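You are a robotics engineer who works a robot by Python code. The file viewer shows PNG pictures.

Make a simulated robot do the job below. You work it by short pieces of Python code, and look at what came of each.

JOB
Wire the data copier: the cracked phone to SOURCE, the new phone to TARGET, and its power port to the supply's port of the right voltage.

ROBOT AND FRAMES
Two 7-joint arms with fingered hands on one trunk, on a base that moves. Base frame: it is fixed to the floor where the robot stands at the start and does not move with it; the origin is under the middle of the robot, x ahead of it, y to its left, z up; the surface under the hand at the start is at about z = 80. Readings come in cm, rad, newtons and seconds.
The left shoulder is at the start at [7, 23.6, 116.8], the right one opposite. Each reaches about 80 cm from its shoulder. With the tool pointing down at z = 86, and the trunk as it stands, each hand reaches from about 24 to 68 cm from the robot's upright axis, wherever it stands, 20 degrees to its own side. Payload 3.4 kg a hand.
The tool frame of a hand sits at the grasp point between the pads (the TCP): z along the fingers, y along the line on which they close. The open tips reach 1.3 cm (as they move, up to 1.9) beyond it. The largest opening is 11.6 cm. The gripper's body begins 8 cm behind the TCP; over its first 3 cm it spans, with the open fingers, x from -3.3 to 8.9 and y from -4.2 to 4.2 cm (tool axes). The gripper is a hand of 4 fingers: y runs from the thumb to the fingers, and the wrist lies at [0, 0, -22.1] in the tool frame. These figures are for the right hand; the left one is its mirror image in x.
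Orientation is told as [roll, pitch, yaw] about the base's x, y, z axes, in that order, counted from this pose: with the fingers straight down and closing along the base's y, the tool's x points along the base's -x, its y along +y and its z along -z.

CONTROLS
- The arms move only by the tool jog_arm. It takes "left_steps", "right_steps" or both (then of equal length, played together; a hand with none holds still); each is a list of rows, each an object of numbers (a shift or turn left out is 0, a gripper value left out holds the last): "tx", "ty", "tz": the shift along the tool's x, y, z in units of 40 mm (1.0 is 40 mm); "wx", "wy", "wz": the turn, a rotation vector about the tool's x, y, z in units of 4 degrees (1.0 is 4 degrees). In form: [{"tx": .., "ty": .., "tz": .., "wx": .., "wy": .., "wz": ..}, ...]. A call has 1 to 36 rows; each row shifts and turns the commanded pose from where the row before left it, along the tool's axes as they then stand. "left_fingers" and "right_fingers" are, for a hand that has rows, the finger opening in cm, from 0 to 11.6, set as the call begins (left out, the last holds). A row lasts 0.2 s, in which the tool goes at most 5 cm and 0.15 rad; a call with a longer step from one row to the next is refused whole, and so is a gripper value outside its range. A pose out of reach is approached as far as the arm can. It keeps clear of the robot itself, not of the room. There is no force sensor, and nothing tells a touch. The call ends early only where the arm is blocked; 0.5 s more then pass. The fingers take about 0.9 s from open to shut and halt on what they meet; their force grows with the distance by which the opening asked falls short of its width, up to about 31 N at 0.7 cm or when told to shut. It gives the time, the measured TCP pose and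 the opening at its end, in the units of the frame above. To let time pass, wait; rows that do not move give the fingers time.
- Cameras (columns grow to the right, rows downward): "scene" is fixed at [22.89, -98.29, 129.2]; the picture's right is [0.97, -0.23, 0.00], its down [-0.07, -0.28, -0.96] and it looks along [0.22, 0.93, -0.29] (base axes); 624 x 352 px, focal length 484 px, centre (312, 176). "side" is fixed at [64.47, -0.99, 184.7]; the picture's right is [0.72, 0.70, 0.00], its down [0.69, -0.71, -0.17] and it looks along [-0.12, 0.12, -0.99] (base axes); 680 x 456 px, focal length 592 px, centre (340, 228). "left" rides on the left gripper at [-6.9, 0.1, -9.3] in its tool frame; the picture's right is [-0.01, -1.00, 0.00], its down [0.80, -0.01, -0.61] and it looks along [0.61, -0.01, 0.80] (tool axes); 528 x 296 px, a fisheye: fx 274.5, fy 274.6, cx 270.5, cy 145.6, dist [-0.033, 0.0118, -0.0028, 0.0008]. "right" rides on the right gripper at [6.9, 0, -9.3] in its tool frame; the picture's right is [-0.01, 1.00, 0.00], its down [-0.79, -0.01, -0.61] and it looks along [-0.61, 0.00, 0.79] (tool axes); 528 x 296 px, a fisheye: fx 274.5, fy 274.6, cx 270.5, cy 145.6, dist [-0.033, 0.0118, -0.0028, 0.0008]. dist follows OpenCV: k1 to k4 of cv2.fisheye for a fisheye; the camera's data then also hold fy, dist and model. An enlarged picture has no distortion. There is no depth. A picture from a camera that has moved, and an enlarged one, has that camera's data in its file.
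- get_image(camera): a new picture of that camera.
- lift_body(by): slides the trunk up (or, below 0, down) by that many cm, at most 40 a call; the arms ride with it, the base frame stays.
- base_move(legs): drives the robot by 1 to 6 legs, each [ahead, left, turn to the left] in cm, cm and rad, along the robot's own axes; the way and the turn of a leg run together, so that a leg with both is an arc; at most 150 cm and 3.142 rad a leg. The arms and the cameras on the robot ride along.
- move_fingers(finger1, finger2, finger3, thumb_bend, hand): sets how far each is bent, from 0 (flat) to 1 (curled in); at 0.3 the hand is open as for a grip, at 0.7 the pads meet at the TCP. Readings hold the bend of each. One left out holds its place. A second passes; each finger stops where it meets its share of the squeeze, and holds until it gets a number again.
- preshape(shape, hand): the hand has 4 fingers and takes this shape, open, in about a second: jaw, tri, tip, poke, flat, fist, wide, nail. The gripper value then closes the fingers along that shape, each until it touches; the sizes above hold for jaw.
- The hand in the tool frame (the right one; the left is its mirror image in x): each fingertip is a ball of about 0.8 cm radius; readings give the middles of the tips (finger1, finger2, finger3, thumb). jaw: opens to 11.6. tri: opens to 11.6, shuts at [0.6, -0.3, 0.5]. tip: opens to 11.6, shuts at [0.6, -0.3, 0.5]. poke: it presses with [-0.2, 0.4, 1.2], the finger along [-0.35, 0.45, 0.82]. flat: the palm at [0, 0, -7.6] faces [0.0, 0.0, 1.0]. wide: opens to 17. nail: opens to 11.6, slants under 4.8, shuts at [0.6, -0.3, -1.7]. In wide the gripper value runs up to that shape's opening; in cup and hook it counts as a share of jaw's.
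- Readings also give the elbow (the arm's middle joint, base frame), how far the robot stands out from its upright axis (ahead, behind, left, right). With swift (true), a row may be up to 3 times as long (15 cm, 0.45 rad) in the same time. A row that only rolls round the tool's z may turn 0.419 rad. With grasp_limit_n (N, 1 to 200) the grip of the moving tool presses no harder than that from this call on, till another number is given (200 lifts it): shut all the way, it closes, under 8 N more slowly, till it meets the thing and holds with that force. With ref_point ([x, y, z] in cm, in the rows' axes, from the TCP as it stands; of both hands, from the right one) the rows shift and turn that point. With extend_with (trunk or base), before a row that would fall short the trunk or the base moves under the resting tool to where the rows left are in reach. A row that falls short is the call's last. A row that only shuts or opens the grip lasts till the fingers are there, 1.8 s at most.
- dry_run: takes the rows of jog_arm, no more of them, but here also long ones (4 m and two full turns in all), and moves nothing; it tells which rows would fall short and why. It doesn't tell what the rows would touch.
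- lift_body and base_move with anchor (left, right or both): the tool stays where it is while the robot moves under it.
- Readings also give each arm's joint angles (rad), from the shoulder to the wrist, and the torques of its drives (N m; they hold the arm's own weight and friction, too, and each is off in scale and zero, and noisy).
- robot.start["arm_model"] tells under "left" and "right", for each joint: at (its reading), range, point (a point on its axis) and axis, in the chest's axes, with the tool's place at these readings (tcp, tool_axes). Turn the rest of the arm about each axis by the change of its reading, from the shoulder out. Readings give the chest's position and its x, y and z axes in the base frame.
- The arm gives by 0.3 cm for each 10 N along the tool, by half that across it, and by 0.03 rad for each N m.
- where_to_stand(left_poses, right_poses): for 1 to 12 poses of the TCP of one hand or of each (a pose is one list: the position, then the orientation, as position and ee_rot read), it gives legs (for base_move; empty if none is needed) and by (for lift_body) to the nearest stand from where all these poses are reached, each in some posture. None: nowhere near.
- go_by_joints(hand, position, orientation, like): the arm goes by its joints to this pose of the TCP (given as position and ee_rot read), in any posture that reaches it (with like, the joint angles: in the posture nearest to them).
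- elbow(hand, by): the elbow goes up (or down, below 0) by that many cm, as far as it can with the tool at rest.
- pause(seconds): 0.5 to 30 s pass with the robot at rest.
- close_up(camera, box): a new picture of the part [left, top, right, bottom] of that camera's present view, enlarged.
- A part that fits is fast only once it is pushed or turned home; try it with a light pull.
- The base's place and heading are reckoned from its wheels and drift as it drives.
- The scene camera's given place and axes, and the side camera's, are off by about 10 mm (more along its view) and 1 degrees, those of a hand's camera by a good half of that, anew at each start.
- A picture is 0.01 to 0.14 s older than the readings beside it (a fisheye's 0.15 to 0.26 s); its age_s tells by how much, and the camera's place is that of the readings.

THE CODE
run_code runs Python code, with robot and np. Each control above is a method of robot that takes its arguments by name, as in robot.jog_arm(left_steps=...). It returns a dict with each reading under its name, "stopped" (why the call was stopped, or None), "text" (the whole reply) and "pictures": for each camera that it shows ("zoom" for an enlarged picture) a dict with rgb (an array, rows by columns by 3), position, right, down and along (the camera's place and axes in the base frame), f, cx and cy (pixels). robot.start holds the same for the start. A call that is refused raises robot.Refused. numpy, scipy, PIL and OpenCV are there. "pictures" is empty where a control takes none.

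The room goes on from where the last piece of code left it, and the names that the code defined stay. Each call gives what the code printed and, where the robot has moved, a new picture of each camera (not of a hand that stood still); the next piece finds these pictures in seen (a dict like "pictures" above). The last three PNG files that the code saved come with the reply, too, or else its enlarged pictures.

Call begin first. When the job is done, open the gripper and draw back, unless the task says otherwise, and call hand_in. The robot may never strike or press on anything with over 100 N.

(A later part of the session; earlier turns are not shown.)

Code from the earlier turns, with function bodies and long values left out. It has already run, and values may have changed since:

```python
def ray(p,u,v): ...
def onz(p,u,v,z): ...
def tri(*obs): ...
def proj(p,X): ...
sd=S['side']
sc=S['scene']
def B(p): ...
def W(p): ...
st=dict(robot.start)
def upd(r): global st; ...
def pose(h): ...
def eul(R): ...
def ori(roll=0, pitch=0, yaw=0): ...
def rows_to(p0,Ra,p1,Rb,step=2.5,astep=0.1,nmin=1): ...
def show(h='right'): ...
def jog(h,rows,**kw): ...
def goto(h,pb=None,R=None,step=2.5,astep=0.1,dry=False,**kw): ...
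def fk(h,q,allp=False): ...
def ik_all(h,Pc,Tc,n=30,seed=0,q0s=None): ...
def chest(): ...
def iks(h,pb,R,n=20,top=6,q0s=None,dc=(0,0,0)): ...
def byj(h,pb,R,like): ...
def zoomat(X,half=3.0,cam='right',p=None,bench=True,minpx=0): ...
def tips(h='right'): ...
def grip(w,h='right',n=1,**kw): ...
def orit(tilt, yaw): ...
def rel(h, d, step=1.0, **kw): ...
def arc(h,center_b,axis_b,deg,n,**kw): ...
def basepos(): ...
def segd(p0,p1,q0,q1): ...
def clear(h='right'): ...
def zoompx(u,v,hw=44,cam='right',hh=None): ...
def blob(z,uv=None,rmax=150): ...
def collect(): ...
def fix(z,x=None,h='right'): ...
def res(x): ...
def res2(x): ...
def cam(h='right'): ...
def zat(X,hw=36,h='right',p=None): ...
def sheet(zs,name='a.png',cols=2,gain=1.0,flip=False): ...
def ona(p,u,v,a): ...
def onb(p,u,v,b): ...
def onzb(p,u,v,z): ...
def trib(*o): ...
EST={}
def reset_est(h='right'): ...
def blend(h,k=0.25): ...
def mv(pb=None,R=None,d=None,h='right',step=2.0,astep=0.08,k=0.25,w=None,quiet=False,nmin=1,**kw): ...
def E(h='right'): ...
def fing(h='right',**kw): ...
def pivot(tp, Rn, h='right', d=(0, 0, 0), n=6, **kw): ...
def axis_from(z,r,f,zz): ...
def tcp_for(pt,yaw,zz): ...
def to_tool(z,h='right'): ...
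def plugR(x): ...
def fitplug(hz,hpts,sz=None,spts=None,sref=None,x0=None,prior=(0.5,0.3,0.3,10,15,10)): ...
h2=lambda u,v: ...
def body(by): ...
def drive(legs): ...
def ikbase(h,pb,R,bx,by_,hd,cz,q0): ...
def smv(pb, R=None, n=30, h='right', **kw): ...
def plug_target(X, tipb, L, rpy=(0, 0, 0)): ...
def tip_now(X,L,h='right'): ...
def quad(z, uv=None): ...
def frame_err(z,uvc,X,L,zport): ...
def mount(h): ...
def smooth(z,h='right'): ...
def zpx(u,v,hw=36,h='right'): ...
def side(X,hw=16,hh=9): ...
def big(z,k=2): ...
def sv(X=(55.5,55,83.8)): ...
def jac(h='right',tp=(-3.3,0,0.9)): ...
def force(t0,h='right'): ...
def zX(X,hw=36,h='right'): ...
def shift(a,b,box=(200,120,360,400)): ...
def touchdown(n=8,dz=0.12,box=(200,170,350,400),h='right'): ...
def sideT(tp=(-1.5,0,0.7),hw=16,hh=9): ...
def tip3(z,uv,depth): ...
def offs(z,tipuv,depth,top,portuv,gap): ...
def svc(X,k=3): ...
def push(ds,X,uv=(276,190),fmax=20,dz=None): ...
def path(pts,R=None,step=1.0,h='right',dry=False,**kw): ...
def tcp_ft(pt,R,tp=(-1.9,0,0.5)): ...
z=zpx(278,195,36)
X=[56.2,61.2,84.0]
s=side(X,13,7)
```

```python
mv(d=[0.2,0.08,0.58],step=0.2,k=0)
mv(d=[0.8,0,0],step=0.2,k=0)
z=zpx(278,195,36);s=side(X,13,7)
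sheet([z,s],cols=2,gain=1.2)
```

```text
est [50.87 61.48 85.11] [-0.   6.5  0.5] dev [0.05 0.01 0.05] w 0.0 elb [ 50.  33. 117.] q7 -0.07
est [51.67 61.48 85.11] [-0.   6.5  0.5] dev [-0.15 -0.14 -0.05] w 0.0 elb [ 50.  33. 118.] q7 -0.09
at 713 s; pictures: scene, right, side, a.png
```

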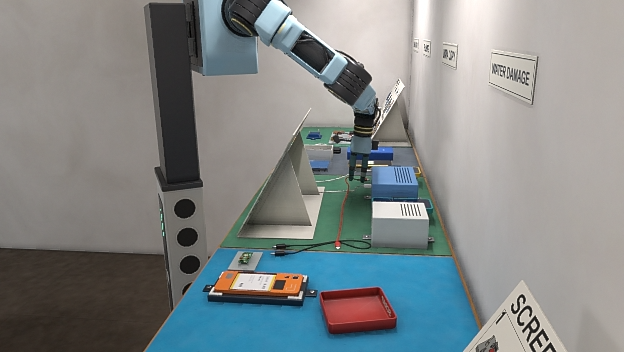

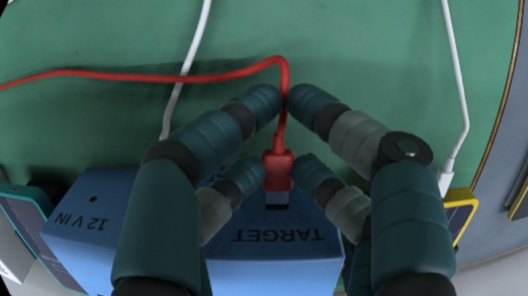

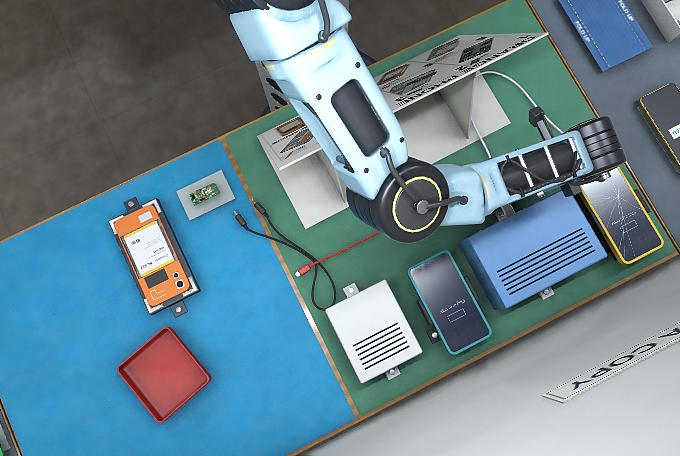

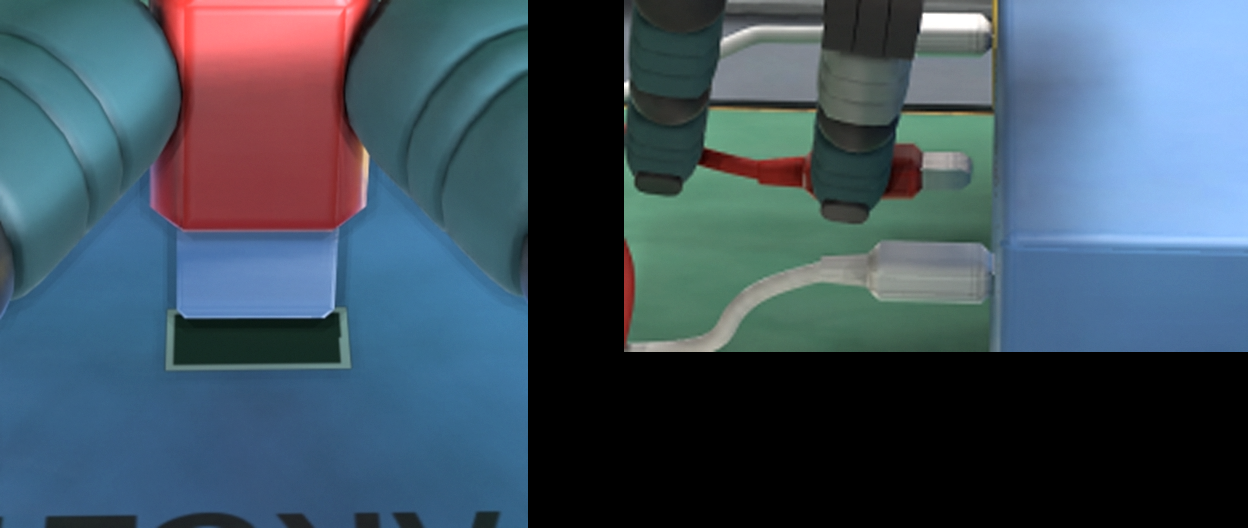

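```python
m=offs(z,(255.5,317),1962*1.2/157,0.2,(258,339.5),0.42)
mv(d=[0.15,m[1],m[2]],step=0.15,k=0)
T0=list(st['right_joint torques'])
push([0.2,0.25,0.25,0.25],X,uv=(278,195),fmax=12)
```

```text
tip [55.99 61.55 84.05] port [56.41 61.58 84.06] move [0.42 0.03 0.01]
est [51.82 61.51 85.13] [-0.   6.5  0.5] dev [ 0.01 -0.05 -0.04] w 0.0 elb [ 50.  33. 118.] q7 -0.10
[52.02 61.51 85.13] dev [0.06 0.09 0.01]   force on the world ~ [ 0.1 -0.1  0. ]
[52.27 61.51 85.13] dev [0.01 0.02 0.  ]   force on the world ~ [ 1.6 -0.4  0.6]
[52.52 61.51 85.13] dev [-0.17  0.   -0.03]   force on the world ~ [ 3.8 -1.   0.8]
[52.77 61.51 85.13] dev [-0.28  0.06 -0.03]   force on the world ~ [ 6.   0.2 -0. ]
at 718 s; pictures: scene, right, side
```

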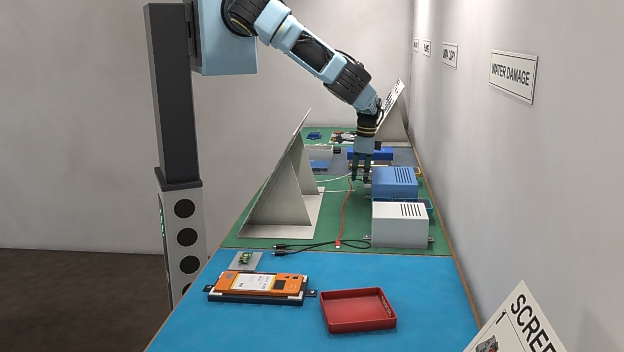

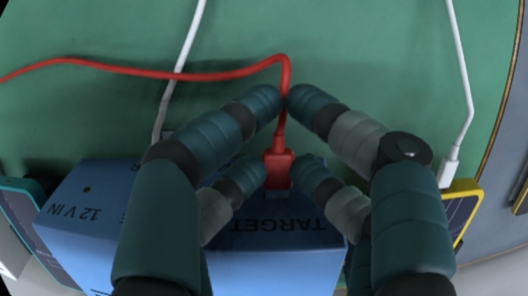

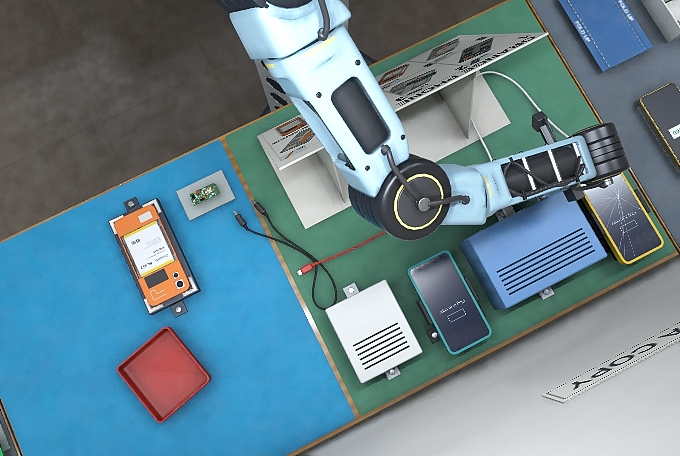

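```python
z=zpx(278,195,36);s=side(X,13,7)
sheet([z,s],cols=2,gain=1.2)
```

```text
at 721 s; pictures: a.png
```

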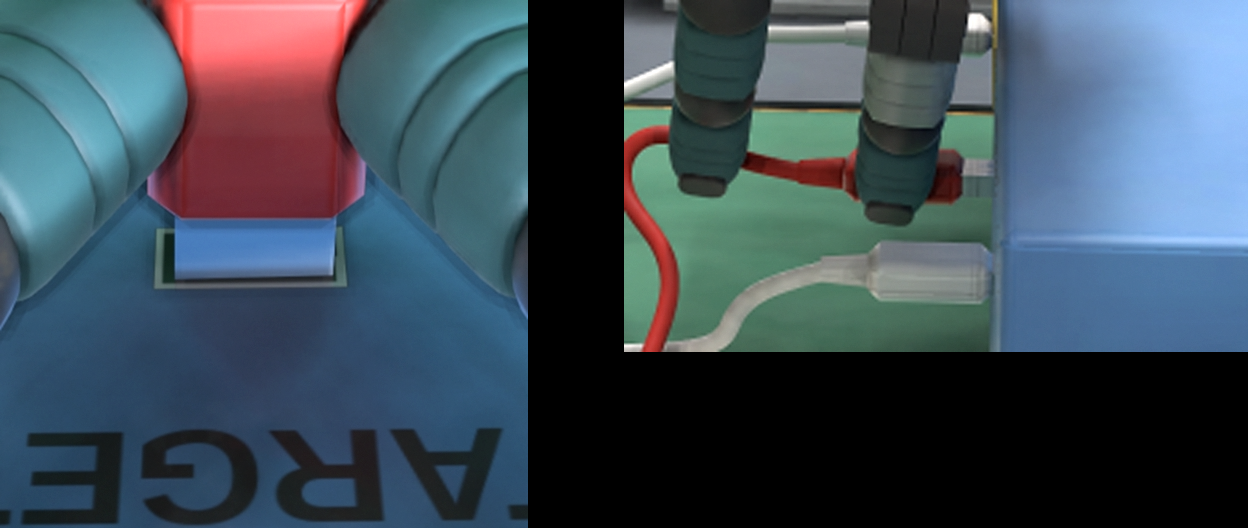

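```python
def push(ds,X,uv=(276,190),fmax=20):
    for i,d in enumerate(ds):
        mv(d=d if hasattr(d,'__len__') else [d,0,0],k=0,step=0.15,quiet=True)
        print(E(),'dev',B(pose('right')[0]-EST['right'][0]),end='');F=force(T0)
        if F[0]>fmax: break
    sheet([zpx(*uv,36),side(X,13,7)],cols=2,gain=1.2)
push([[0.25,-0.04,0],0.25,0.25,0.25,0.25],X,uv=(278,195),fmax=14)
```

```text
[53.02 61.47 85.13] dev [-0.35 -0.02 -0.02]   force on the world ~ [ 8.3 -0.4 -0.7]
[53.27 61.47 85.13] dev [-0.53  0.13 -0.12]   force on the world ~ [10.1 -0.7  0.6]
[53.52 61.47 85.13] dev [-0.44 -0.09 -0.16]   force on the world ~ [ 9.3 -0.4  1.2]
[53.77 61.47 85.13] dev [-0.64 -0.12 -0.14]   force on the world ~ [11.7  0.2 -1.2]
[54.02 61.47 85.13] dev [-0.68 -0.01 -0.07]   force on the world ~ [15.   0.3 -1. ]
at 728 s; pictures: scene, right, side, a.png
```

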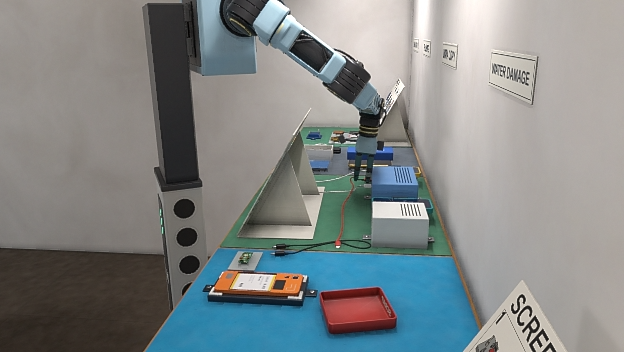

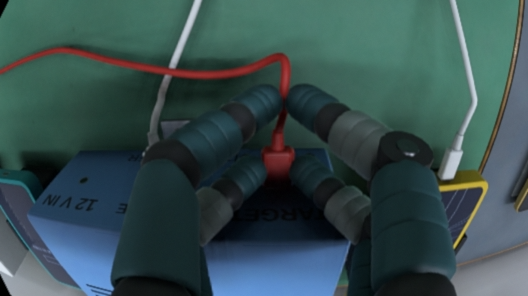

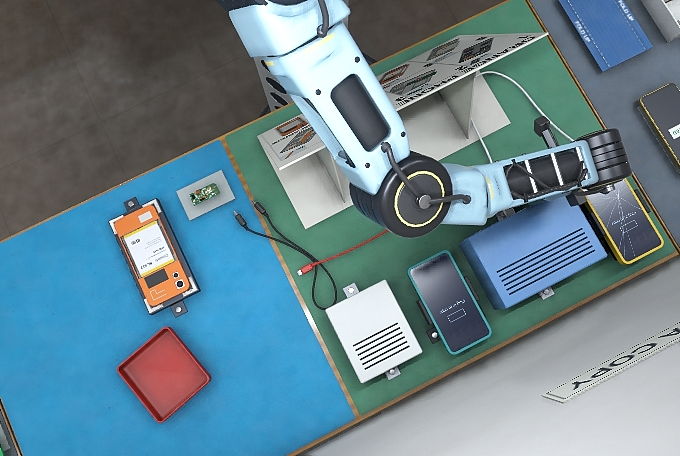

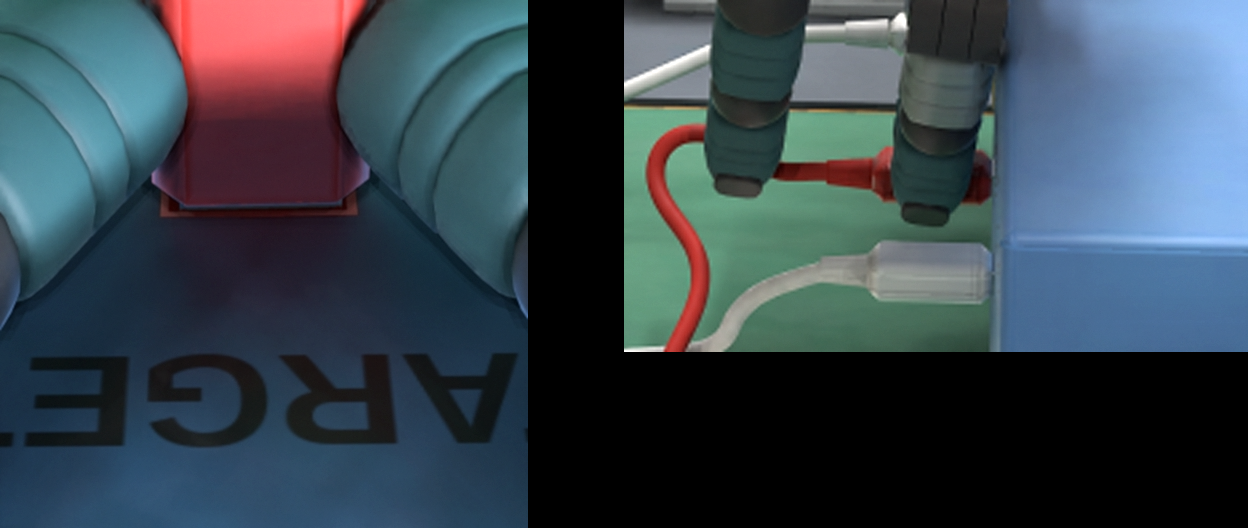

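```python
push([0.2],X,uv=(278,195),fmax=30)
s1=side(X,13,7)
push([-0.5,-0.4,-0.3,-0.25,-0.2],X,uv=(278,195),fmax=30)
s2=side(X,13,7)
sheet([s1,s2,zpx(278,195,36)],cols=2,gain=1.2)
```

```text
(off by [-0.83 -0.02 -0.08] )
[54.22 61.47 85.13] dev [-0.83 -0.02 -0.08]   force on the world ~ [16.5  0.6 -0.4]
[53.72 61.47 85.13] dev [-0.35 -0.01 -0.09]   force on the world ~ [10.4  0.  -1.5]
[53.32 61.47 85.13] dev [-0.01 -0.02 -0.11]   force on the world ~ [ 4.2 -0.1 -1.5]
[53.02 61.47 85.13] dev [ 0.13 -0.06 -0.07]   force on the world ~ [-2.4 -0.7  0.2]
[52.77 61.47 85.13] dev [ 0.33 -0.04 -0.07]   force on the world ~ [-5.6 -0.5  0.1]
[52.57 61.47 85.13] dev [0.54 0.15 0.  ]   force on the world ~ [-7.9 -0.6  0.9]
at 733 s; pictures: scene, left, side, a.png
```

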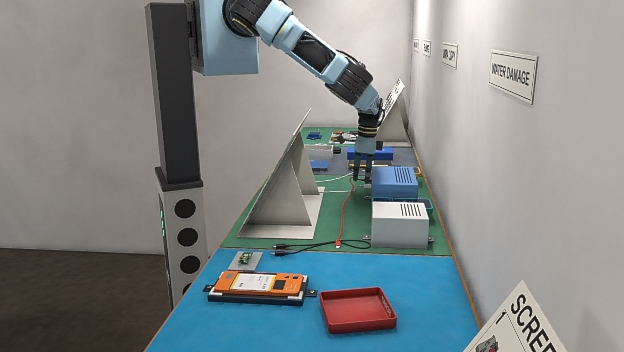

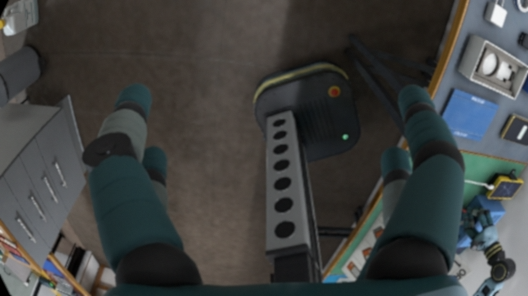

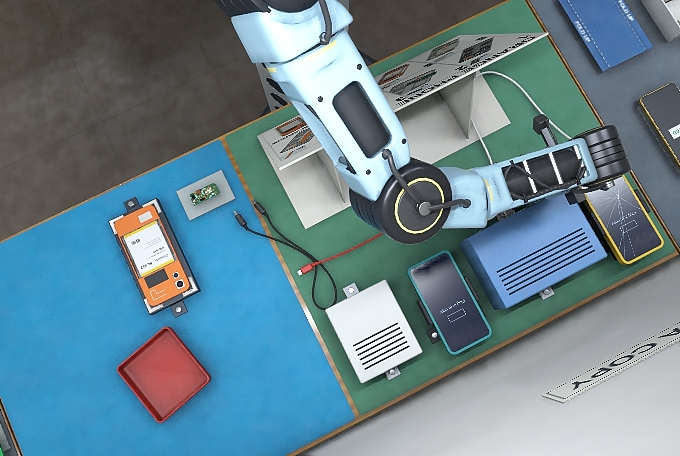

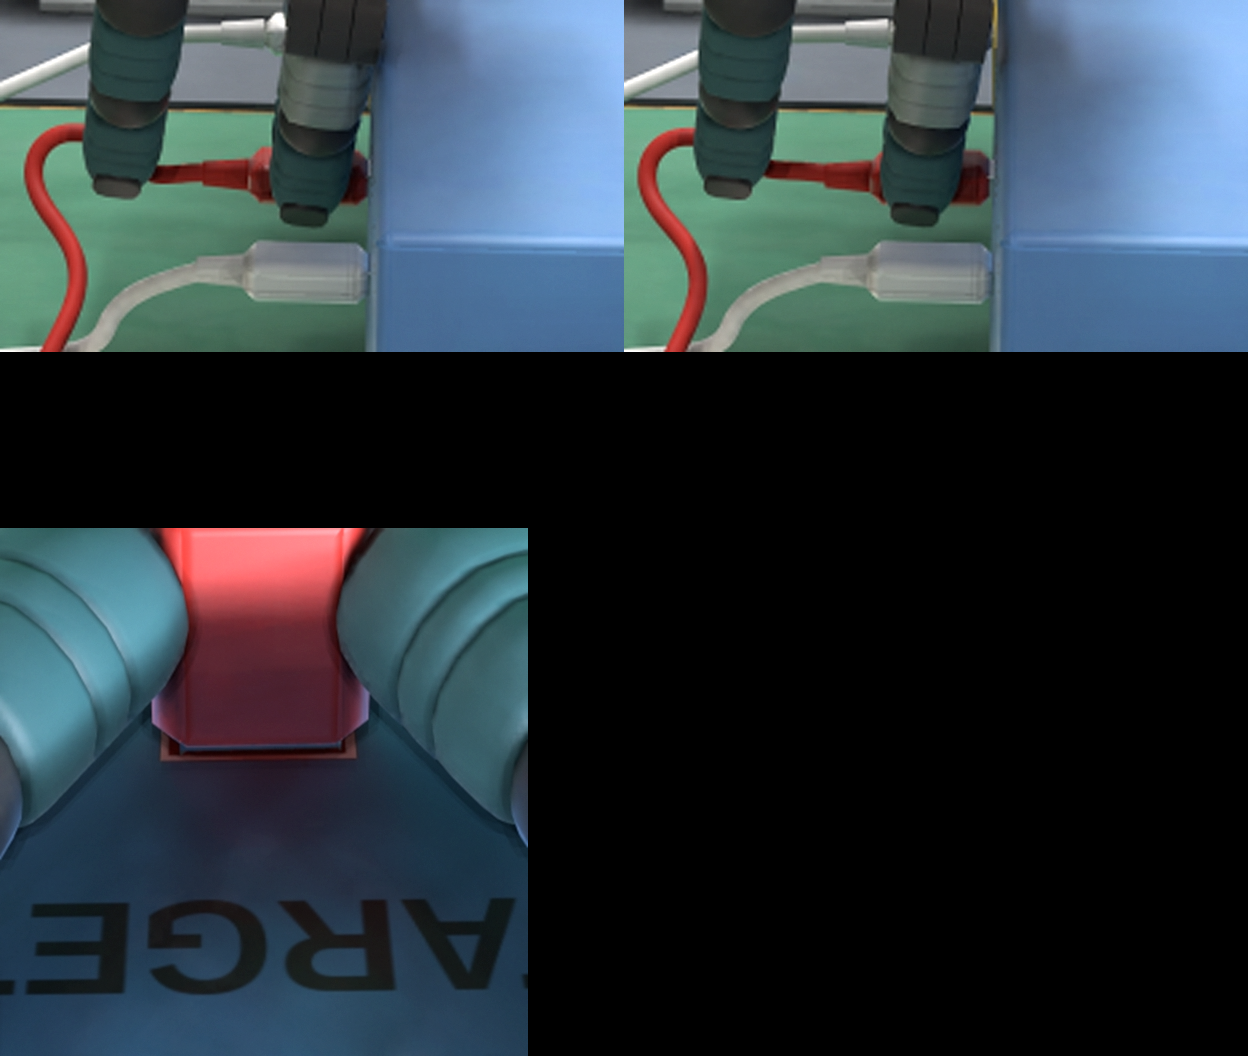

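```python
push([0.6,0.5,0.3],X,uv=(278,195),fmax=14)
push([-0.45,-0.35],X,uv=(278,195),fmax=30)
grip(3.0,n=3)
mv(d=[-0.8,0,1.0],step=0.4)
mv(d=[-1.2,0,6.0],step=0.8)
s2=side(X,13,7)
sheet([s2,zoompx(306,268,24,'side',18),zoompx(338,244,16,'scene',9)],cols=2,gain=1.2)
```

```text
[53.17 61.47 85.13] dev [-0.02  0.14  0.03]   force on the world ~ [ 0.3 -0.3  1.2]
[53.67 61.47 85.13] dev [-0.42  0.07  0.07]   force on the world ~ [ 8.8 -0.  -1.1]
[53.97 61.47 85.13] dev [-0.69 -0.1  -0.03]   force on the world ~ [13.   0.9 -0.8]
[53.52 61.47 85.13] dev [-0.28 -0.1  -0.06]   force on the world ~ [ 7.9 -0.6 -0.9]
[53.17 61.47 85.13] dev [-0.03  0.11 -0.04]   force on the world ~ [ 0.2 -0.5  0.3]
jaw w 3.12 bend [0.6, 0.6, 0.6, 0.59] tips [[1.86, 2.31, 0.46], [-1.89, 2.33, 0.41], [-1.86, -2.31, 0.34], [1.75, -2.29, 0.45]]
est [52.38 61.42 86.11] [-0.03  6.41  0.44] dev [ 0.04 -0.17 -0.05] w 3.12 elb [ 50.  33. 118.] q7 -0.10
est [51.17 61.41 92.11] [-0.02  6.34  0.4 ] dev [-0.03 -0.04 -0.03] w 3.12 elb [ 52.  31. 120.] q7 0.01
at 744 s; pictures: scene, right, side, a.png
```

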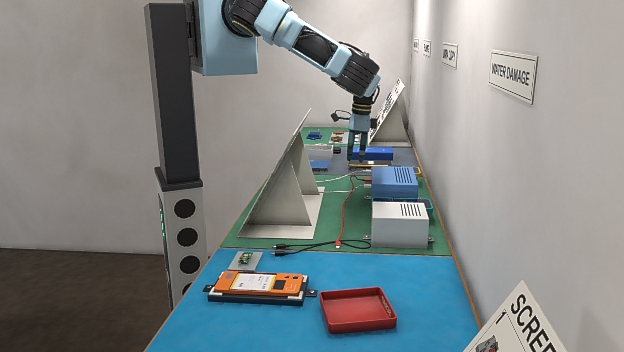

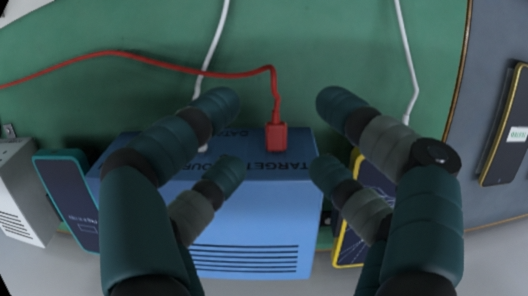

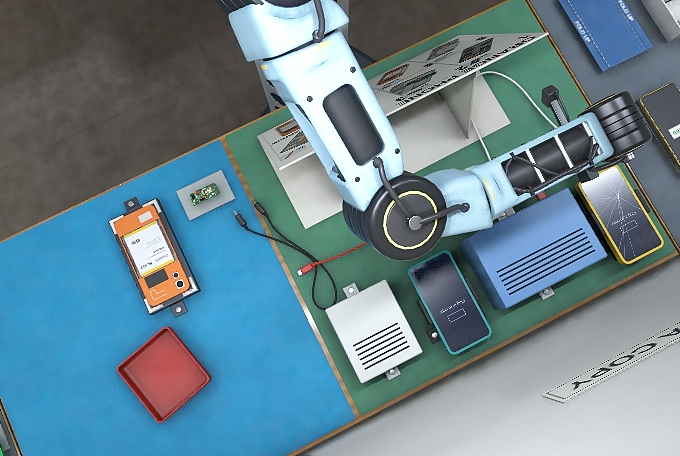

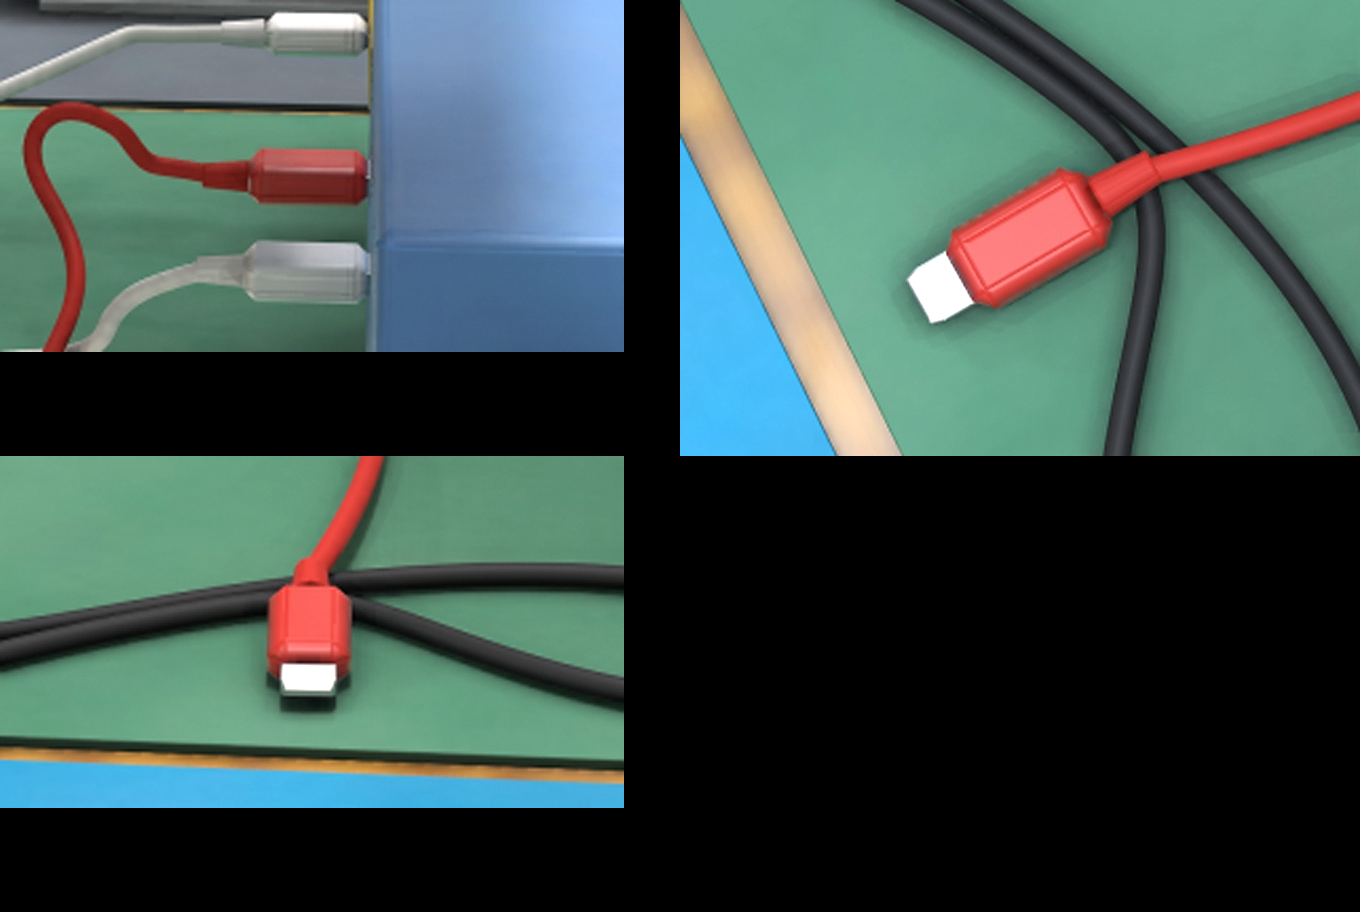

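```python
smv([51,60,96],ori(0,0,0),n=8)
q0=st['right_joint angles']
print(onzb(sd,304,270,80.7))
for stand in [(10,30,0),(10,30,8),(10,27,12),(10,25,15)]:
    print(stand)
    for pb,R,dq in [([49,20,81.4],ori(0,0,-90),1.5),([49,20,82],ori(0,25,-90),1.5),([52.5,38,84.5],ori(0,0,0),0),([52.5,48.3,84.5],ori(0,0,0),0),([52.5,22,84.5],ori(0,0,0),0)]:
        print('   ',pb,ikbase('right',pb,R,*stand,134.3,np.array(q0)+[0,0,0,0,0,0,dq]))
```

```text
right t 745.9 bench p [50.96 60.26 95.91] rpy [ 0.23  0.17 -0.01] w 3.12 elbow [ 52.8   29.66 121.28] wrist [ 51.02  60.17 118.01] q [ 1.    0.53 -1.41  1.75  1.07 -1.51  0.14]
[49.44 19.15 80.7 ]
(10, 30, 0)
    [49, 20, 81.4] (np.float64(0.79), array([ 0.75,  0.48, -1.5 ,  1.48,  0.85, -1.21,  1.1 ]), array([ 34.,  -4., 116.]))
    [49, 20, 82] (np.float64(0.99), array([ 0.62,  0.7 , -1.35,  1.52,  1.22, -0.83,  0.7 ]), array([ 31.,  -9., 116.]))
    [52.5, 38, 84.5] (np.float64(0.22), array([ 0.85, -0.18, -1.46,  0.83,  0.88, -1.28, -0.5 ]), array([ 37.,  14., 117.]))
    [52.5, 48.3, 84.5] None
    [52.5, 22, 84.5] (np.float64(0.78), array([ 0.91,  0.41, -1.57,  1.4 ,  1.  , -1.23, -0.48]), array([ 37.,  -2., 118.]))
(10, 30, 8)
    [49, 20, 81.4] (np.float64(0.86), array([ 0.76,  0.67, -1.55,  1.61,  0.88, -1.15,  1.23]), array([ 38.,  -5., 118.]))
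    [49, 20, 82] (np.float64(0.87), array([ 0.69,  0.9 , -1.52,  1.65,  1.25, -0.66,  0.84]), array([ 35., -10., 120.]))
    [52.5, 38, 84.5] (np.float64(0.46), array([ 0.89,  0.06, -1.53,  1.08,  0.96, -1.27, -0.33]), array([ 41.,  12., 117.]))
    [52.5, 48.3, 84.5] None
    [52.5, 22, 84.5] (np.float64(0.84), array([ 0.94,  0.61, -1.64,  1.56,  1.02, -1.17, -0.34]), array([ 41.,  -3., 120.]))
(10, 27, 12)
    [49, 20, 81.4] (np.float64(0.88), array([ 0.84,  0.66, -1.66,  1.63,  0.91, -1.11,  1.37]), array([ 41.,  -5., 119.]))
    [49, 20, 82] (np.float64(0.83), array([ 0.78,  0.91, -1.66,  1.69,  1.18, -0.58,  1.03]), array([ 39., -11., 121.]))
    [52.5, 38, 84.5] (np.float64(0.45), array([ 0.98,  0.05, -1.66,  1.05,  1.09, -1.2 , -0.24]), array([ 43.,  12., 119.]))
    [52.5, 48.3, 84.5] None
    [52.5, 22, 84.5] (np.float64(0.8), array([ 0.87,  0.61, -1.56,  1.58,  0.97, -1.21, -0.29]), array([ 42.,  -4., 119.]))
(10, 25, 15)
    [49, 20, 81.4] (np.float64(0.83), array([ 0.72,  0.67, -1.51,  1.64,  0.84, -1.18,  1.36]), array([ 41.,  -6., 117.]))
    [49, 20, 82] (np.float64(0.8), array([ 0.64,  0.92, -1.49,  1.71,  1.08, -0.63,  1.08]), array([ 39., -12., 119.]))
    [52.5, 38, 84.5] (np.float64(0.45), array([ 0.91,  0.05, -1.53,  1.03,  0.99, -1.25, -0.25]), array([ 43.,  11., 118.]))
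    [52.5, 48.3, 84.5] None
    [52.5, 22, 84.5] (np.float64(0.8), array([ 0.87,  0.62, -1.56,  1.59,  0.97, -1.2 , -0.23]), array([ 44.,  -4., 119.]))
at 746 s; pictures: scene, right, side
```

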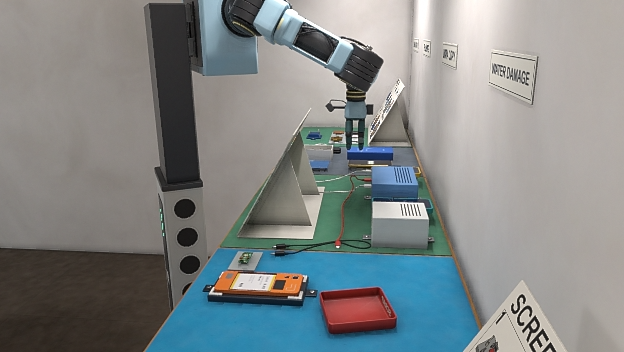

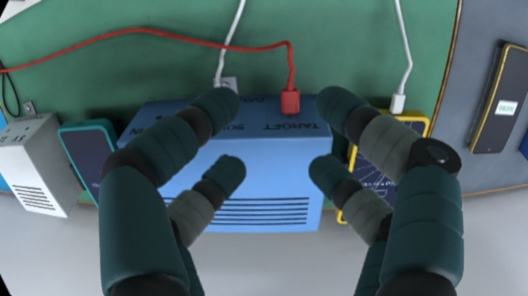

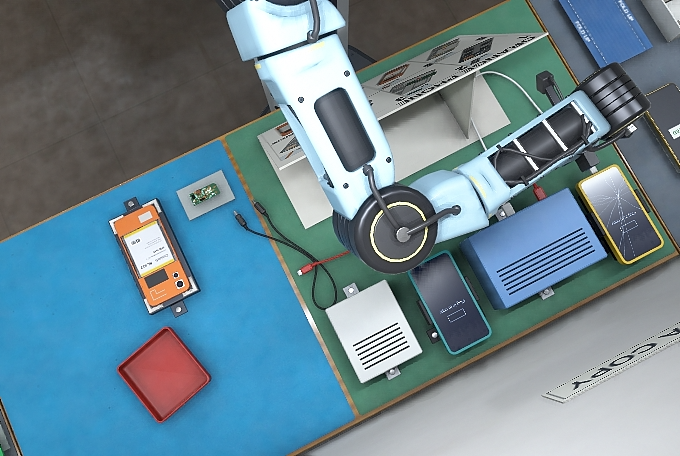

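```python
for stand in [(10.5,34,15),(10.5,34,22),(10.5,38,15),(10.5,38,22)]:
    print(stand)
    for pb,R,dq in [([49,21,81.4],ori(0,0,-90),1.5),([49,21,82],ori(0,25,-90),1.5),([49,21,90],ori(0,0,-90),1.5),([52.5,38,84.5],ori(0,0,0),0),([52.5,48.3,84.5],ori(0,0,0),0),([52.5,22,84.5],ori(0,0,0),0)]:
        print('   ',pb,ikbase('right',pb,R,*stand,134.3,np.array(q0)+[0,0,0,0,0,0,dq]))
```

```text
(10.5, 34, 15)
    [49, 21, 81.4] (np.float64(0.74), array([ 0.63,  0.91, -1.46,  1.77,  0.84, -1.09,  1.27]), array([ 39.,  -3., 119.]))
    [49, 21, 82] (np.float64(0.76), array([ 0.59,  1.12, -1.49,  1.75,  1.28, -0.53,  0.82]), array([ 37.,  -8., 122.]))
    [49, 21, 90] None
    [52.5, 38, 84.5] (np.float64(0.8), array([ 0.94,  0.39, -1.63,  1.42,  1.01, -1.21, -0.16]), array([ 46.,  11., 119.]))
    [52.5, 48.3, 84.5] (np.float64(0.4), array([ 0.95, -0.  , -1.6 ,  0.98,  1.05, -1.22, -0.23]), array([ 44.,  22., 118.]))
    [52.5, 22, 84.5] (np.float64(0.76), array([ 0.76,  0.9 , -1.48,  1.75,  0.95, -1.15, -0.34]), array([ 41.,  -3., 121.]))
(10.5, 34, 22)
    [49, 21, 81.4] None
    [49, 21, 82] (np.float64(0.69), array([ 0.62,  1.26, -1.64,  1.82,  1.25, -0.37,  0.94]), array([ 41.,  -6., 125.]))
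    [49, 21, 90] (np.float64(0.37), array([ 0.49,  1.22, -1.2 ,  2.14,  0.9 , -1.22,  1.36]), array([ 41.,  -6., 124.]))
    [52.5, 38, 84.5] (np.float64(0.78), array([ 0.87,  0.57, -1.55,  1.56,  0.96, -1.22, -0.09]), array([ 48.,  10., 118.]))
    [52.5, 48.3, 84.5] (np.float64(0.6), array([ 0.96,  0.19, -1.61,  1.18,  1.05, -1.22, -0.1 ]), array([ 47.,  21., 119.]))
    [52.5, 22, 84.5] (np.float64(0.66), array([ 0.7 ,  1.07, -1.47,  1.85,  0.94, -1.08, -0.26]), array([ 44.,  -2., 123.]))
(10.5, 38, 15)
    [49, 21, 81.4] (np.float64(0.71), array([ 0.38,  0.99, -1.17,  1.8 ,  0.8 , -1.11,  1.12]), array([ 36.,  -2., 119.]))
    [49, 21, 82] (np.float64(0.78), array([ 0.59,  1.21, -1.52,  1.74,  1.46, -0.48,  0.63]), array([ 36.,  -5., 124.]))
    [49, 21, 90] (np.float64(0.44), array([ 0.73,  1.19, -1.42,  2.08,  0.97, -1.18,  1.24]), array([ 38.,  -4., 125.]))
    [52.5, 38, 84.5] (np.float64(0.77), array([ 0.87,  0.53, -1.55,  1.54,  0.96, -1.23, -0.2 ]), array([ 45.,  11., 118.]))
    [52.5, 48.3, 84.5] (np.float64(0.57), array([ 0.88,  0.16, -1.51,  1.18,  0.95, -1.28, -0.21]), array([ 44.,  21., 117.]))
    [52.5, 22, 84.5] (np.float64(0.73), array([ 0.69,  1.01, -1.41,  1.79,  0.96, -1.11, -0.42]), array([ 39.,  -1., 122.]))
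(10.5, 38, 22)
    [49, 21, 81.4] (np.float64(0.63), array([ 0.28,  1.14, -1.15,  1.88,  0.8 , -1.01,  1.24]), array([ 39.,  -2., 121.]))
    [49, 21, 82] (np.float64(0.71), array([ 0.64,  1.34, -1.69,  1.8 ,  1.51, -0.31,  0.66]), array([ 40.,  -4., 127.]))
    [49, 21, 90] (np.float64(0.35), array([ 0.46,  1.35, -1.21,  2.16,  0.94, -1.11,  1.3 ]), array([ 40.,  -4., 127.]))
    [52.5, 38, 84.5] (np.float64(0.82), array([ 0.87,  0.7 , -1.58,  1.66,  0.96, -1.18, -0.1 ]), array([ 47.,  11., 120.]))
    [52.5, 48.3, 84.5] (np.float64(0.75), array([ 0.98,  0.34, -1.66,  1.35,  1.06, -1.19, -0.06]), array([ 48.,  21., 119.]))
    [52.5, 22, 84.5] (np.float64(0.64), array([ 0.38,  1.15, -1.13,  1.88,  0.91, -1.09, -0.4 ]), array([ 40.,  -1., 122.]))
at 746 s; pictures: none, as the robot has not moved
```

```python
drive([[0,0,np.radians(-14)],[-2.8,-8.66,0]])
clear()
smv([49.4,21.2,88],ori(0,0,-90),n=28)
clear()
z=zX([49.4,19.2,80.7],50)
sheet([z],cols=1)
```

```text
right t 748.8 bench p [53.08 41.39 96.  ] rpy [ -0.06   0.17 -13.42] w 3.12 elbow [ 47.51  11.25 121.21] wrist [ 53.15  41.4  118.1 ] q [ 1.    0.53 -1.41  1.75  1.07 -1.51  0.14]
base (array([10.36, 36.58]), np.float64(16.607098362885132))
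to sign top: forearm axis 18.7  hand axis 16.2
right t 754.5 bench p [49.24 21.26 88.  ] rpy [ -0.11   0.23 -89.73] w 3.12 elbow [ 38.19  -4.37 122.75] wrist [ 49.29  21.17 110.1 ] q [ 0.55  1.14 -1.27  2.04  0.9  -1.2   1.24]
to sign top: forearm axis 12.6  hand axis 12.4
at 755 s; pictures: scene, right, left, side, a.png
```

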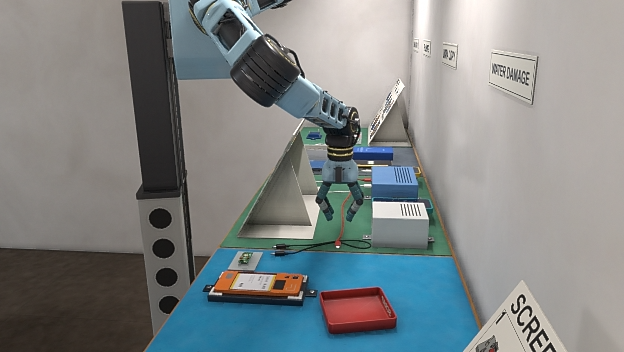

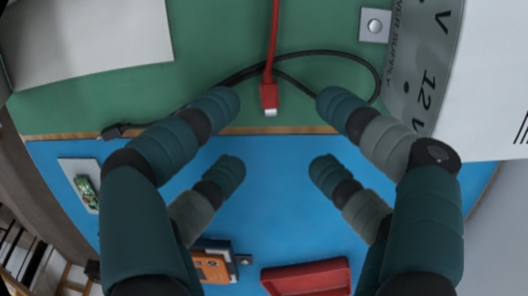

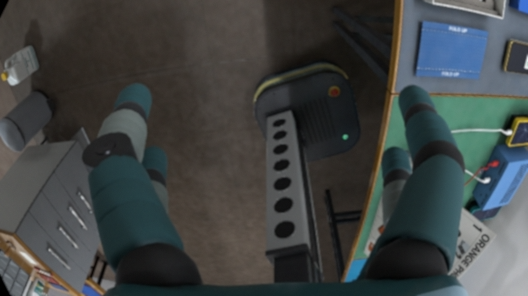

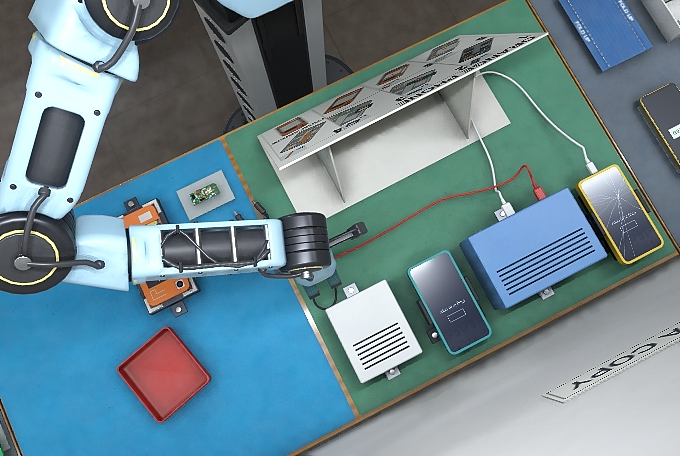

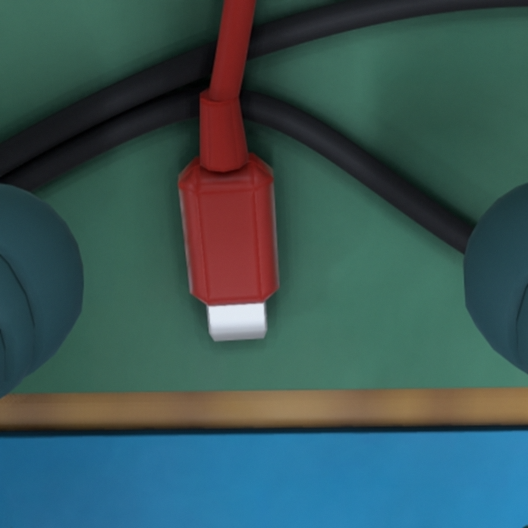

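```python
r_,f_,yaw=axis_from(z,(226,190),(235,303),80.85)
u=np.array([np.cos(np.radians(yaw)),np.sin(np.radians(yaw)),0])
c=f_-1.3*u
# aim the rear pair at the cord, which bends a little
cd=onzb(z,240,0,80.5);print('cord',cd,'c',c)
yaw2=np.degrees(np.arctan2(*(c-cd)[1::-1]));print(yaw2)
grip(2.2,n=2,grasp_limit_n=20)
smv(tcp_for(c,yaw2,83.2),ori(0,0,yaw2),n=10)
z=zpx(276,140,55)
sheet([z,sideT((-1.5,0,2.2))],cols=2)
```

```text
rear [48.93 20.58 80.85] front [49.04 18.88 80.85] yaw -86.4 len 1.71
cord [49.12 22.95 80.5 ] c [48.96 20.18 80.85]
-93.45494008638076
jaw w 2.21 bend [0.63, 0.63, 0.63, 0.63] tips [[1.9, 1.82, 0.36], [-1.94, 1.9, 0.47], [-1.84, -1.85, 0.32], [1.79, -1.94, 0.53]]
right t 758.3 bench p [49.   22.11 83.03] rpy [  0.    -0.23 -93.63] w 2.17 elbow [ 38.57  -2.41 120.26] wrist [ 49.    22.19 105.13] q [ 0.52  1.03 -1.33  1.88  0.82 -1.12  1.32]
at 758 s; pictures: scene, right, side, a.png
```

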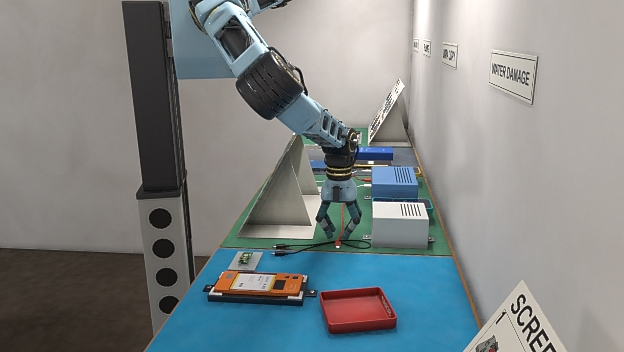

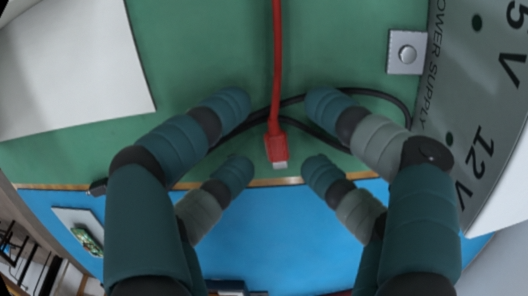

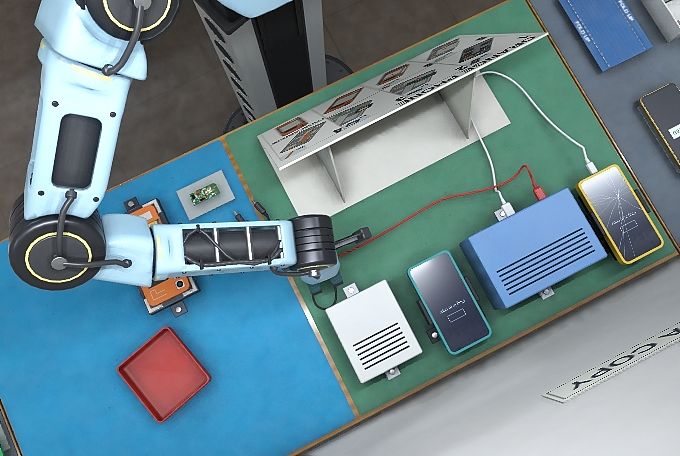

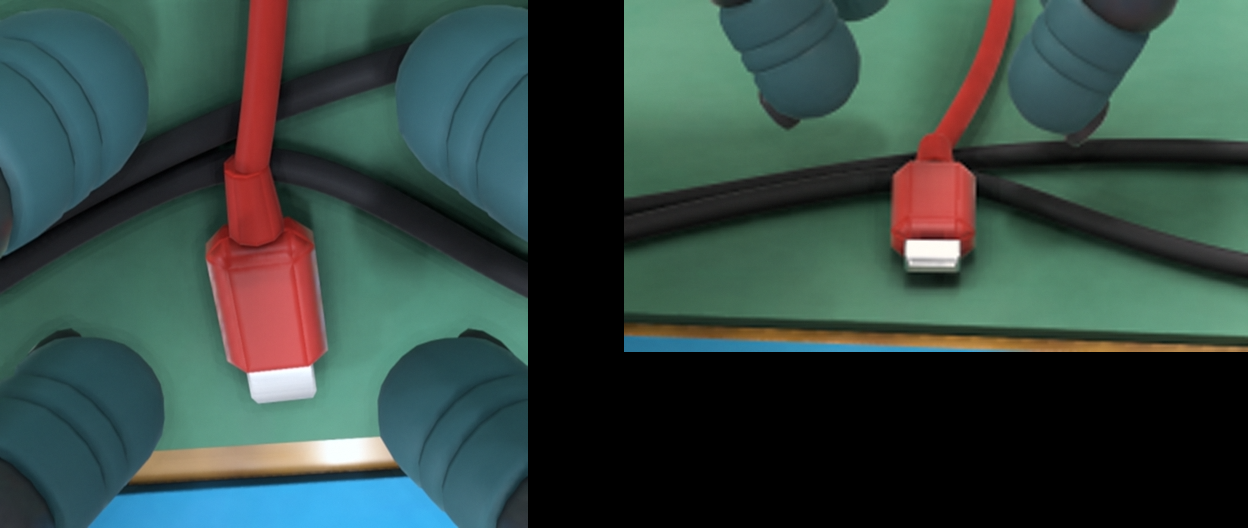

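```python
P,R=EST['right']
def intool(pb):
    P,R=EST['right'];return (R.T@(W(pb)-P)).round(2)
for uv in [(300,95),(350,78),(400,62)]:
    q=onzb(z,*uv,80.3);print(uv,q,intool([q[0],q[1],83.2]))
r_,f_,yw=axis_from(z,(263,260),(279,368),80.85);print(intool([f_[0],f_[1],83.2]))
fing(finger1=0.655,thumb=0.655,finger2=0.63,finger3=0.63)
mv(d=[0,0,-1.1],step=0.3,k=0)
z=touchdown(n=8,dz=0.12)
sheet([z,sideT((-1.5,0,0.7))],cols=2)
```

```text
(300, 95) [49.47 22.54 80.3 ] [ 0.49  0.39 -0.04]
(350, 78) [50.02 22.71 80.3 ] [ 0.69  0.93 -0.04]
(400, 62) [50.56 22.87 80.3 ] [ 0.88  1.46 -0.04]
rear [48.96 20.73 80.85] front [49.06 19.07 80.85] yaw -86.4 len 1.66
[-3.    0.19 -0.04]
fingers w 1.59 bend [0.65, 0.63, 0.63, 0.65] tips [[1.88, 1.6, 0.45], [-1.93, 1.82, 0.36], [-1.92, -1.77, 0.54], [1.87, -1.47, 0.47]]
est [49.05 22.08 82.06] [ -0.    -0.06 -93.5 ] dev [ 0.04  0.05 -0.01] w 1.59 elb [ 39.  -2. 120.] q7 1.31
[49.05 22.08 81.94] dev [ 0.01 -0.07 -0.09] shift (np.int64(-4), np.int64(23), 0.99)   force on the world ~ [-0.2 -0.3 -0.1]
[49.05 22.08 81.82] dev [-0.   -0.06  0.02] shift (np.int64(4), np.int64(6), 1.0)   force on the world ~ [ 0.1 -0.2  0.4]
[49.05 22.08 81.7 ] dev [-0.   -0.01 -0.11] shift (np.int64(2), np.int64(4), 0.99)   force on the world ~ [ 0.  -0.2 -0.1]
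[49.05 22.08 81.58] dev [ 0.01 -0.12 -0.03] shift (np.int64(0), np.int64(2), 1.0)   force on the world ~ [-0.1  0.1  0.3]
[49.05 22.08 81.46] dev [-0.05 -0.12  0.06] shift (np.int64(-5), np.int64(8), 1.0)   force on the world ~ [-1.3 -1.  -1.4]
[49.05 22.08 81.34] dev [-0.01  0.07  0.06] shift (np.int64(7), np.int64(3), 1.0)   force on the world ~ [-1.5  0.4 -3.8]
[49.05 22.08 81.22] dev [0.   0.08 0.16] shift (np.int64(-1), np.int64(4), 1.0)   force on the world ~ [-1.3  0.5 -5.1]
at 764 s; pictures: scene, right, side, a.png
```

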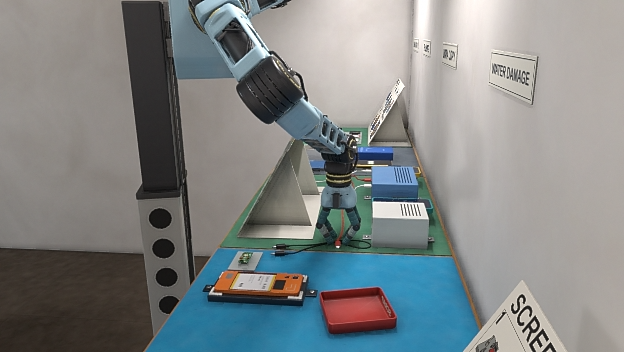

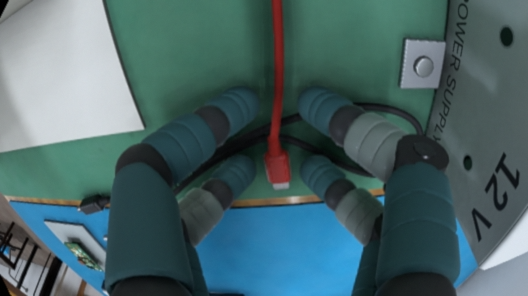

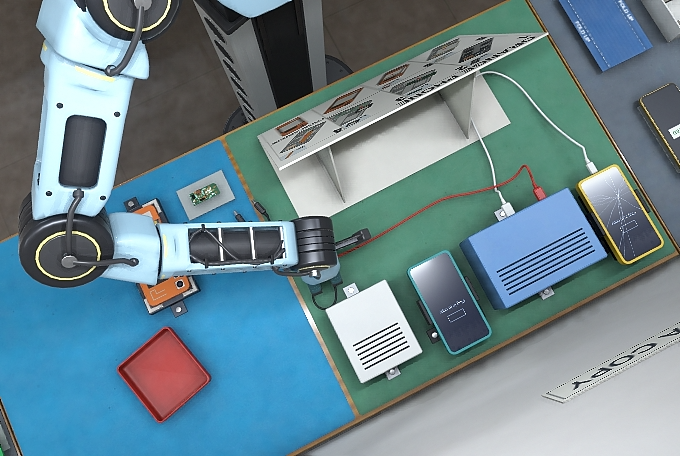

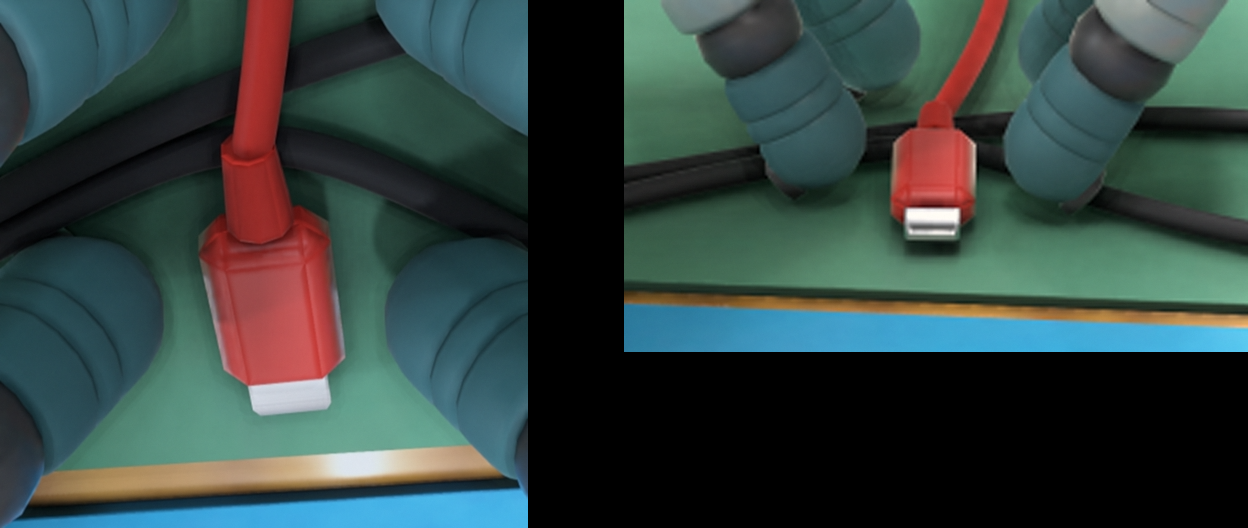

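```python
mv(d=[0,0.0,0.33],k=0,step=0.15)
mv(d=[0,0.2,0],k=0,step=0.15)
fing(finger1=0.78,thumb=0.78,finger2=0.62,finger3=0.62)
A=[zpx(276,140,55),sideT((-1.5,0,0.7))]
pivot((-3.6,0,0.9),ori(0,10,-93.5),n=5)
tips()
A+=[zpx(276,140,55),sideT((-1.5,0,0.7))]
sheet(A,cols=2)
```

```text
est [49.05 22.08 81.55] [ -0.    -0.06 -93.5 ] dev [-0.02 -0.02 -0.03] w 1.59 elb [ 39.  -2. 120.] q7 1.31
est [49.05 22.28 81.55] [ -0.    -0.06 -93.5 ] dev [-0.09 -0.12 -0.03] w 1.59 elb [ 39.  -2. 119.] q7 1.31
fingers w 0.0 bend [0.7, 0.63, 0.62, 0.74] tips [[1.91, 0.84, 0.31], [-1.9, 1.9, 0.34], [-1.89, -1.9, 0.56], [1.83, -0.35, 0.17]]
est [49.04 22.07 82.16] [  0.   10.  -93.5] dev [ 0.09 -0.08  0.05]
fingers w 0.0 bend [0.7, 0.62, 0.62, 0.74] tips [[1.91, 0.84, 0.31], [-1.9, 1.9, 0.34], [-1.94, -2.12, 0.54], [1.83, -0.35, 0.17]]
at 768 s; pictures: scene, right, side, a.png
```

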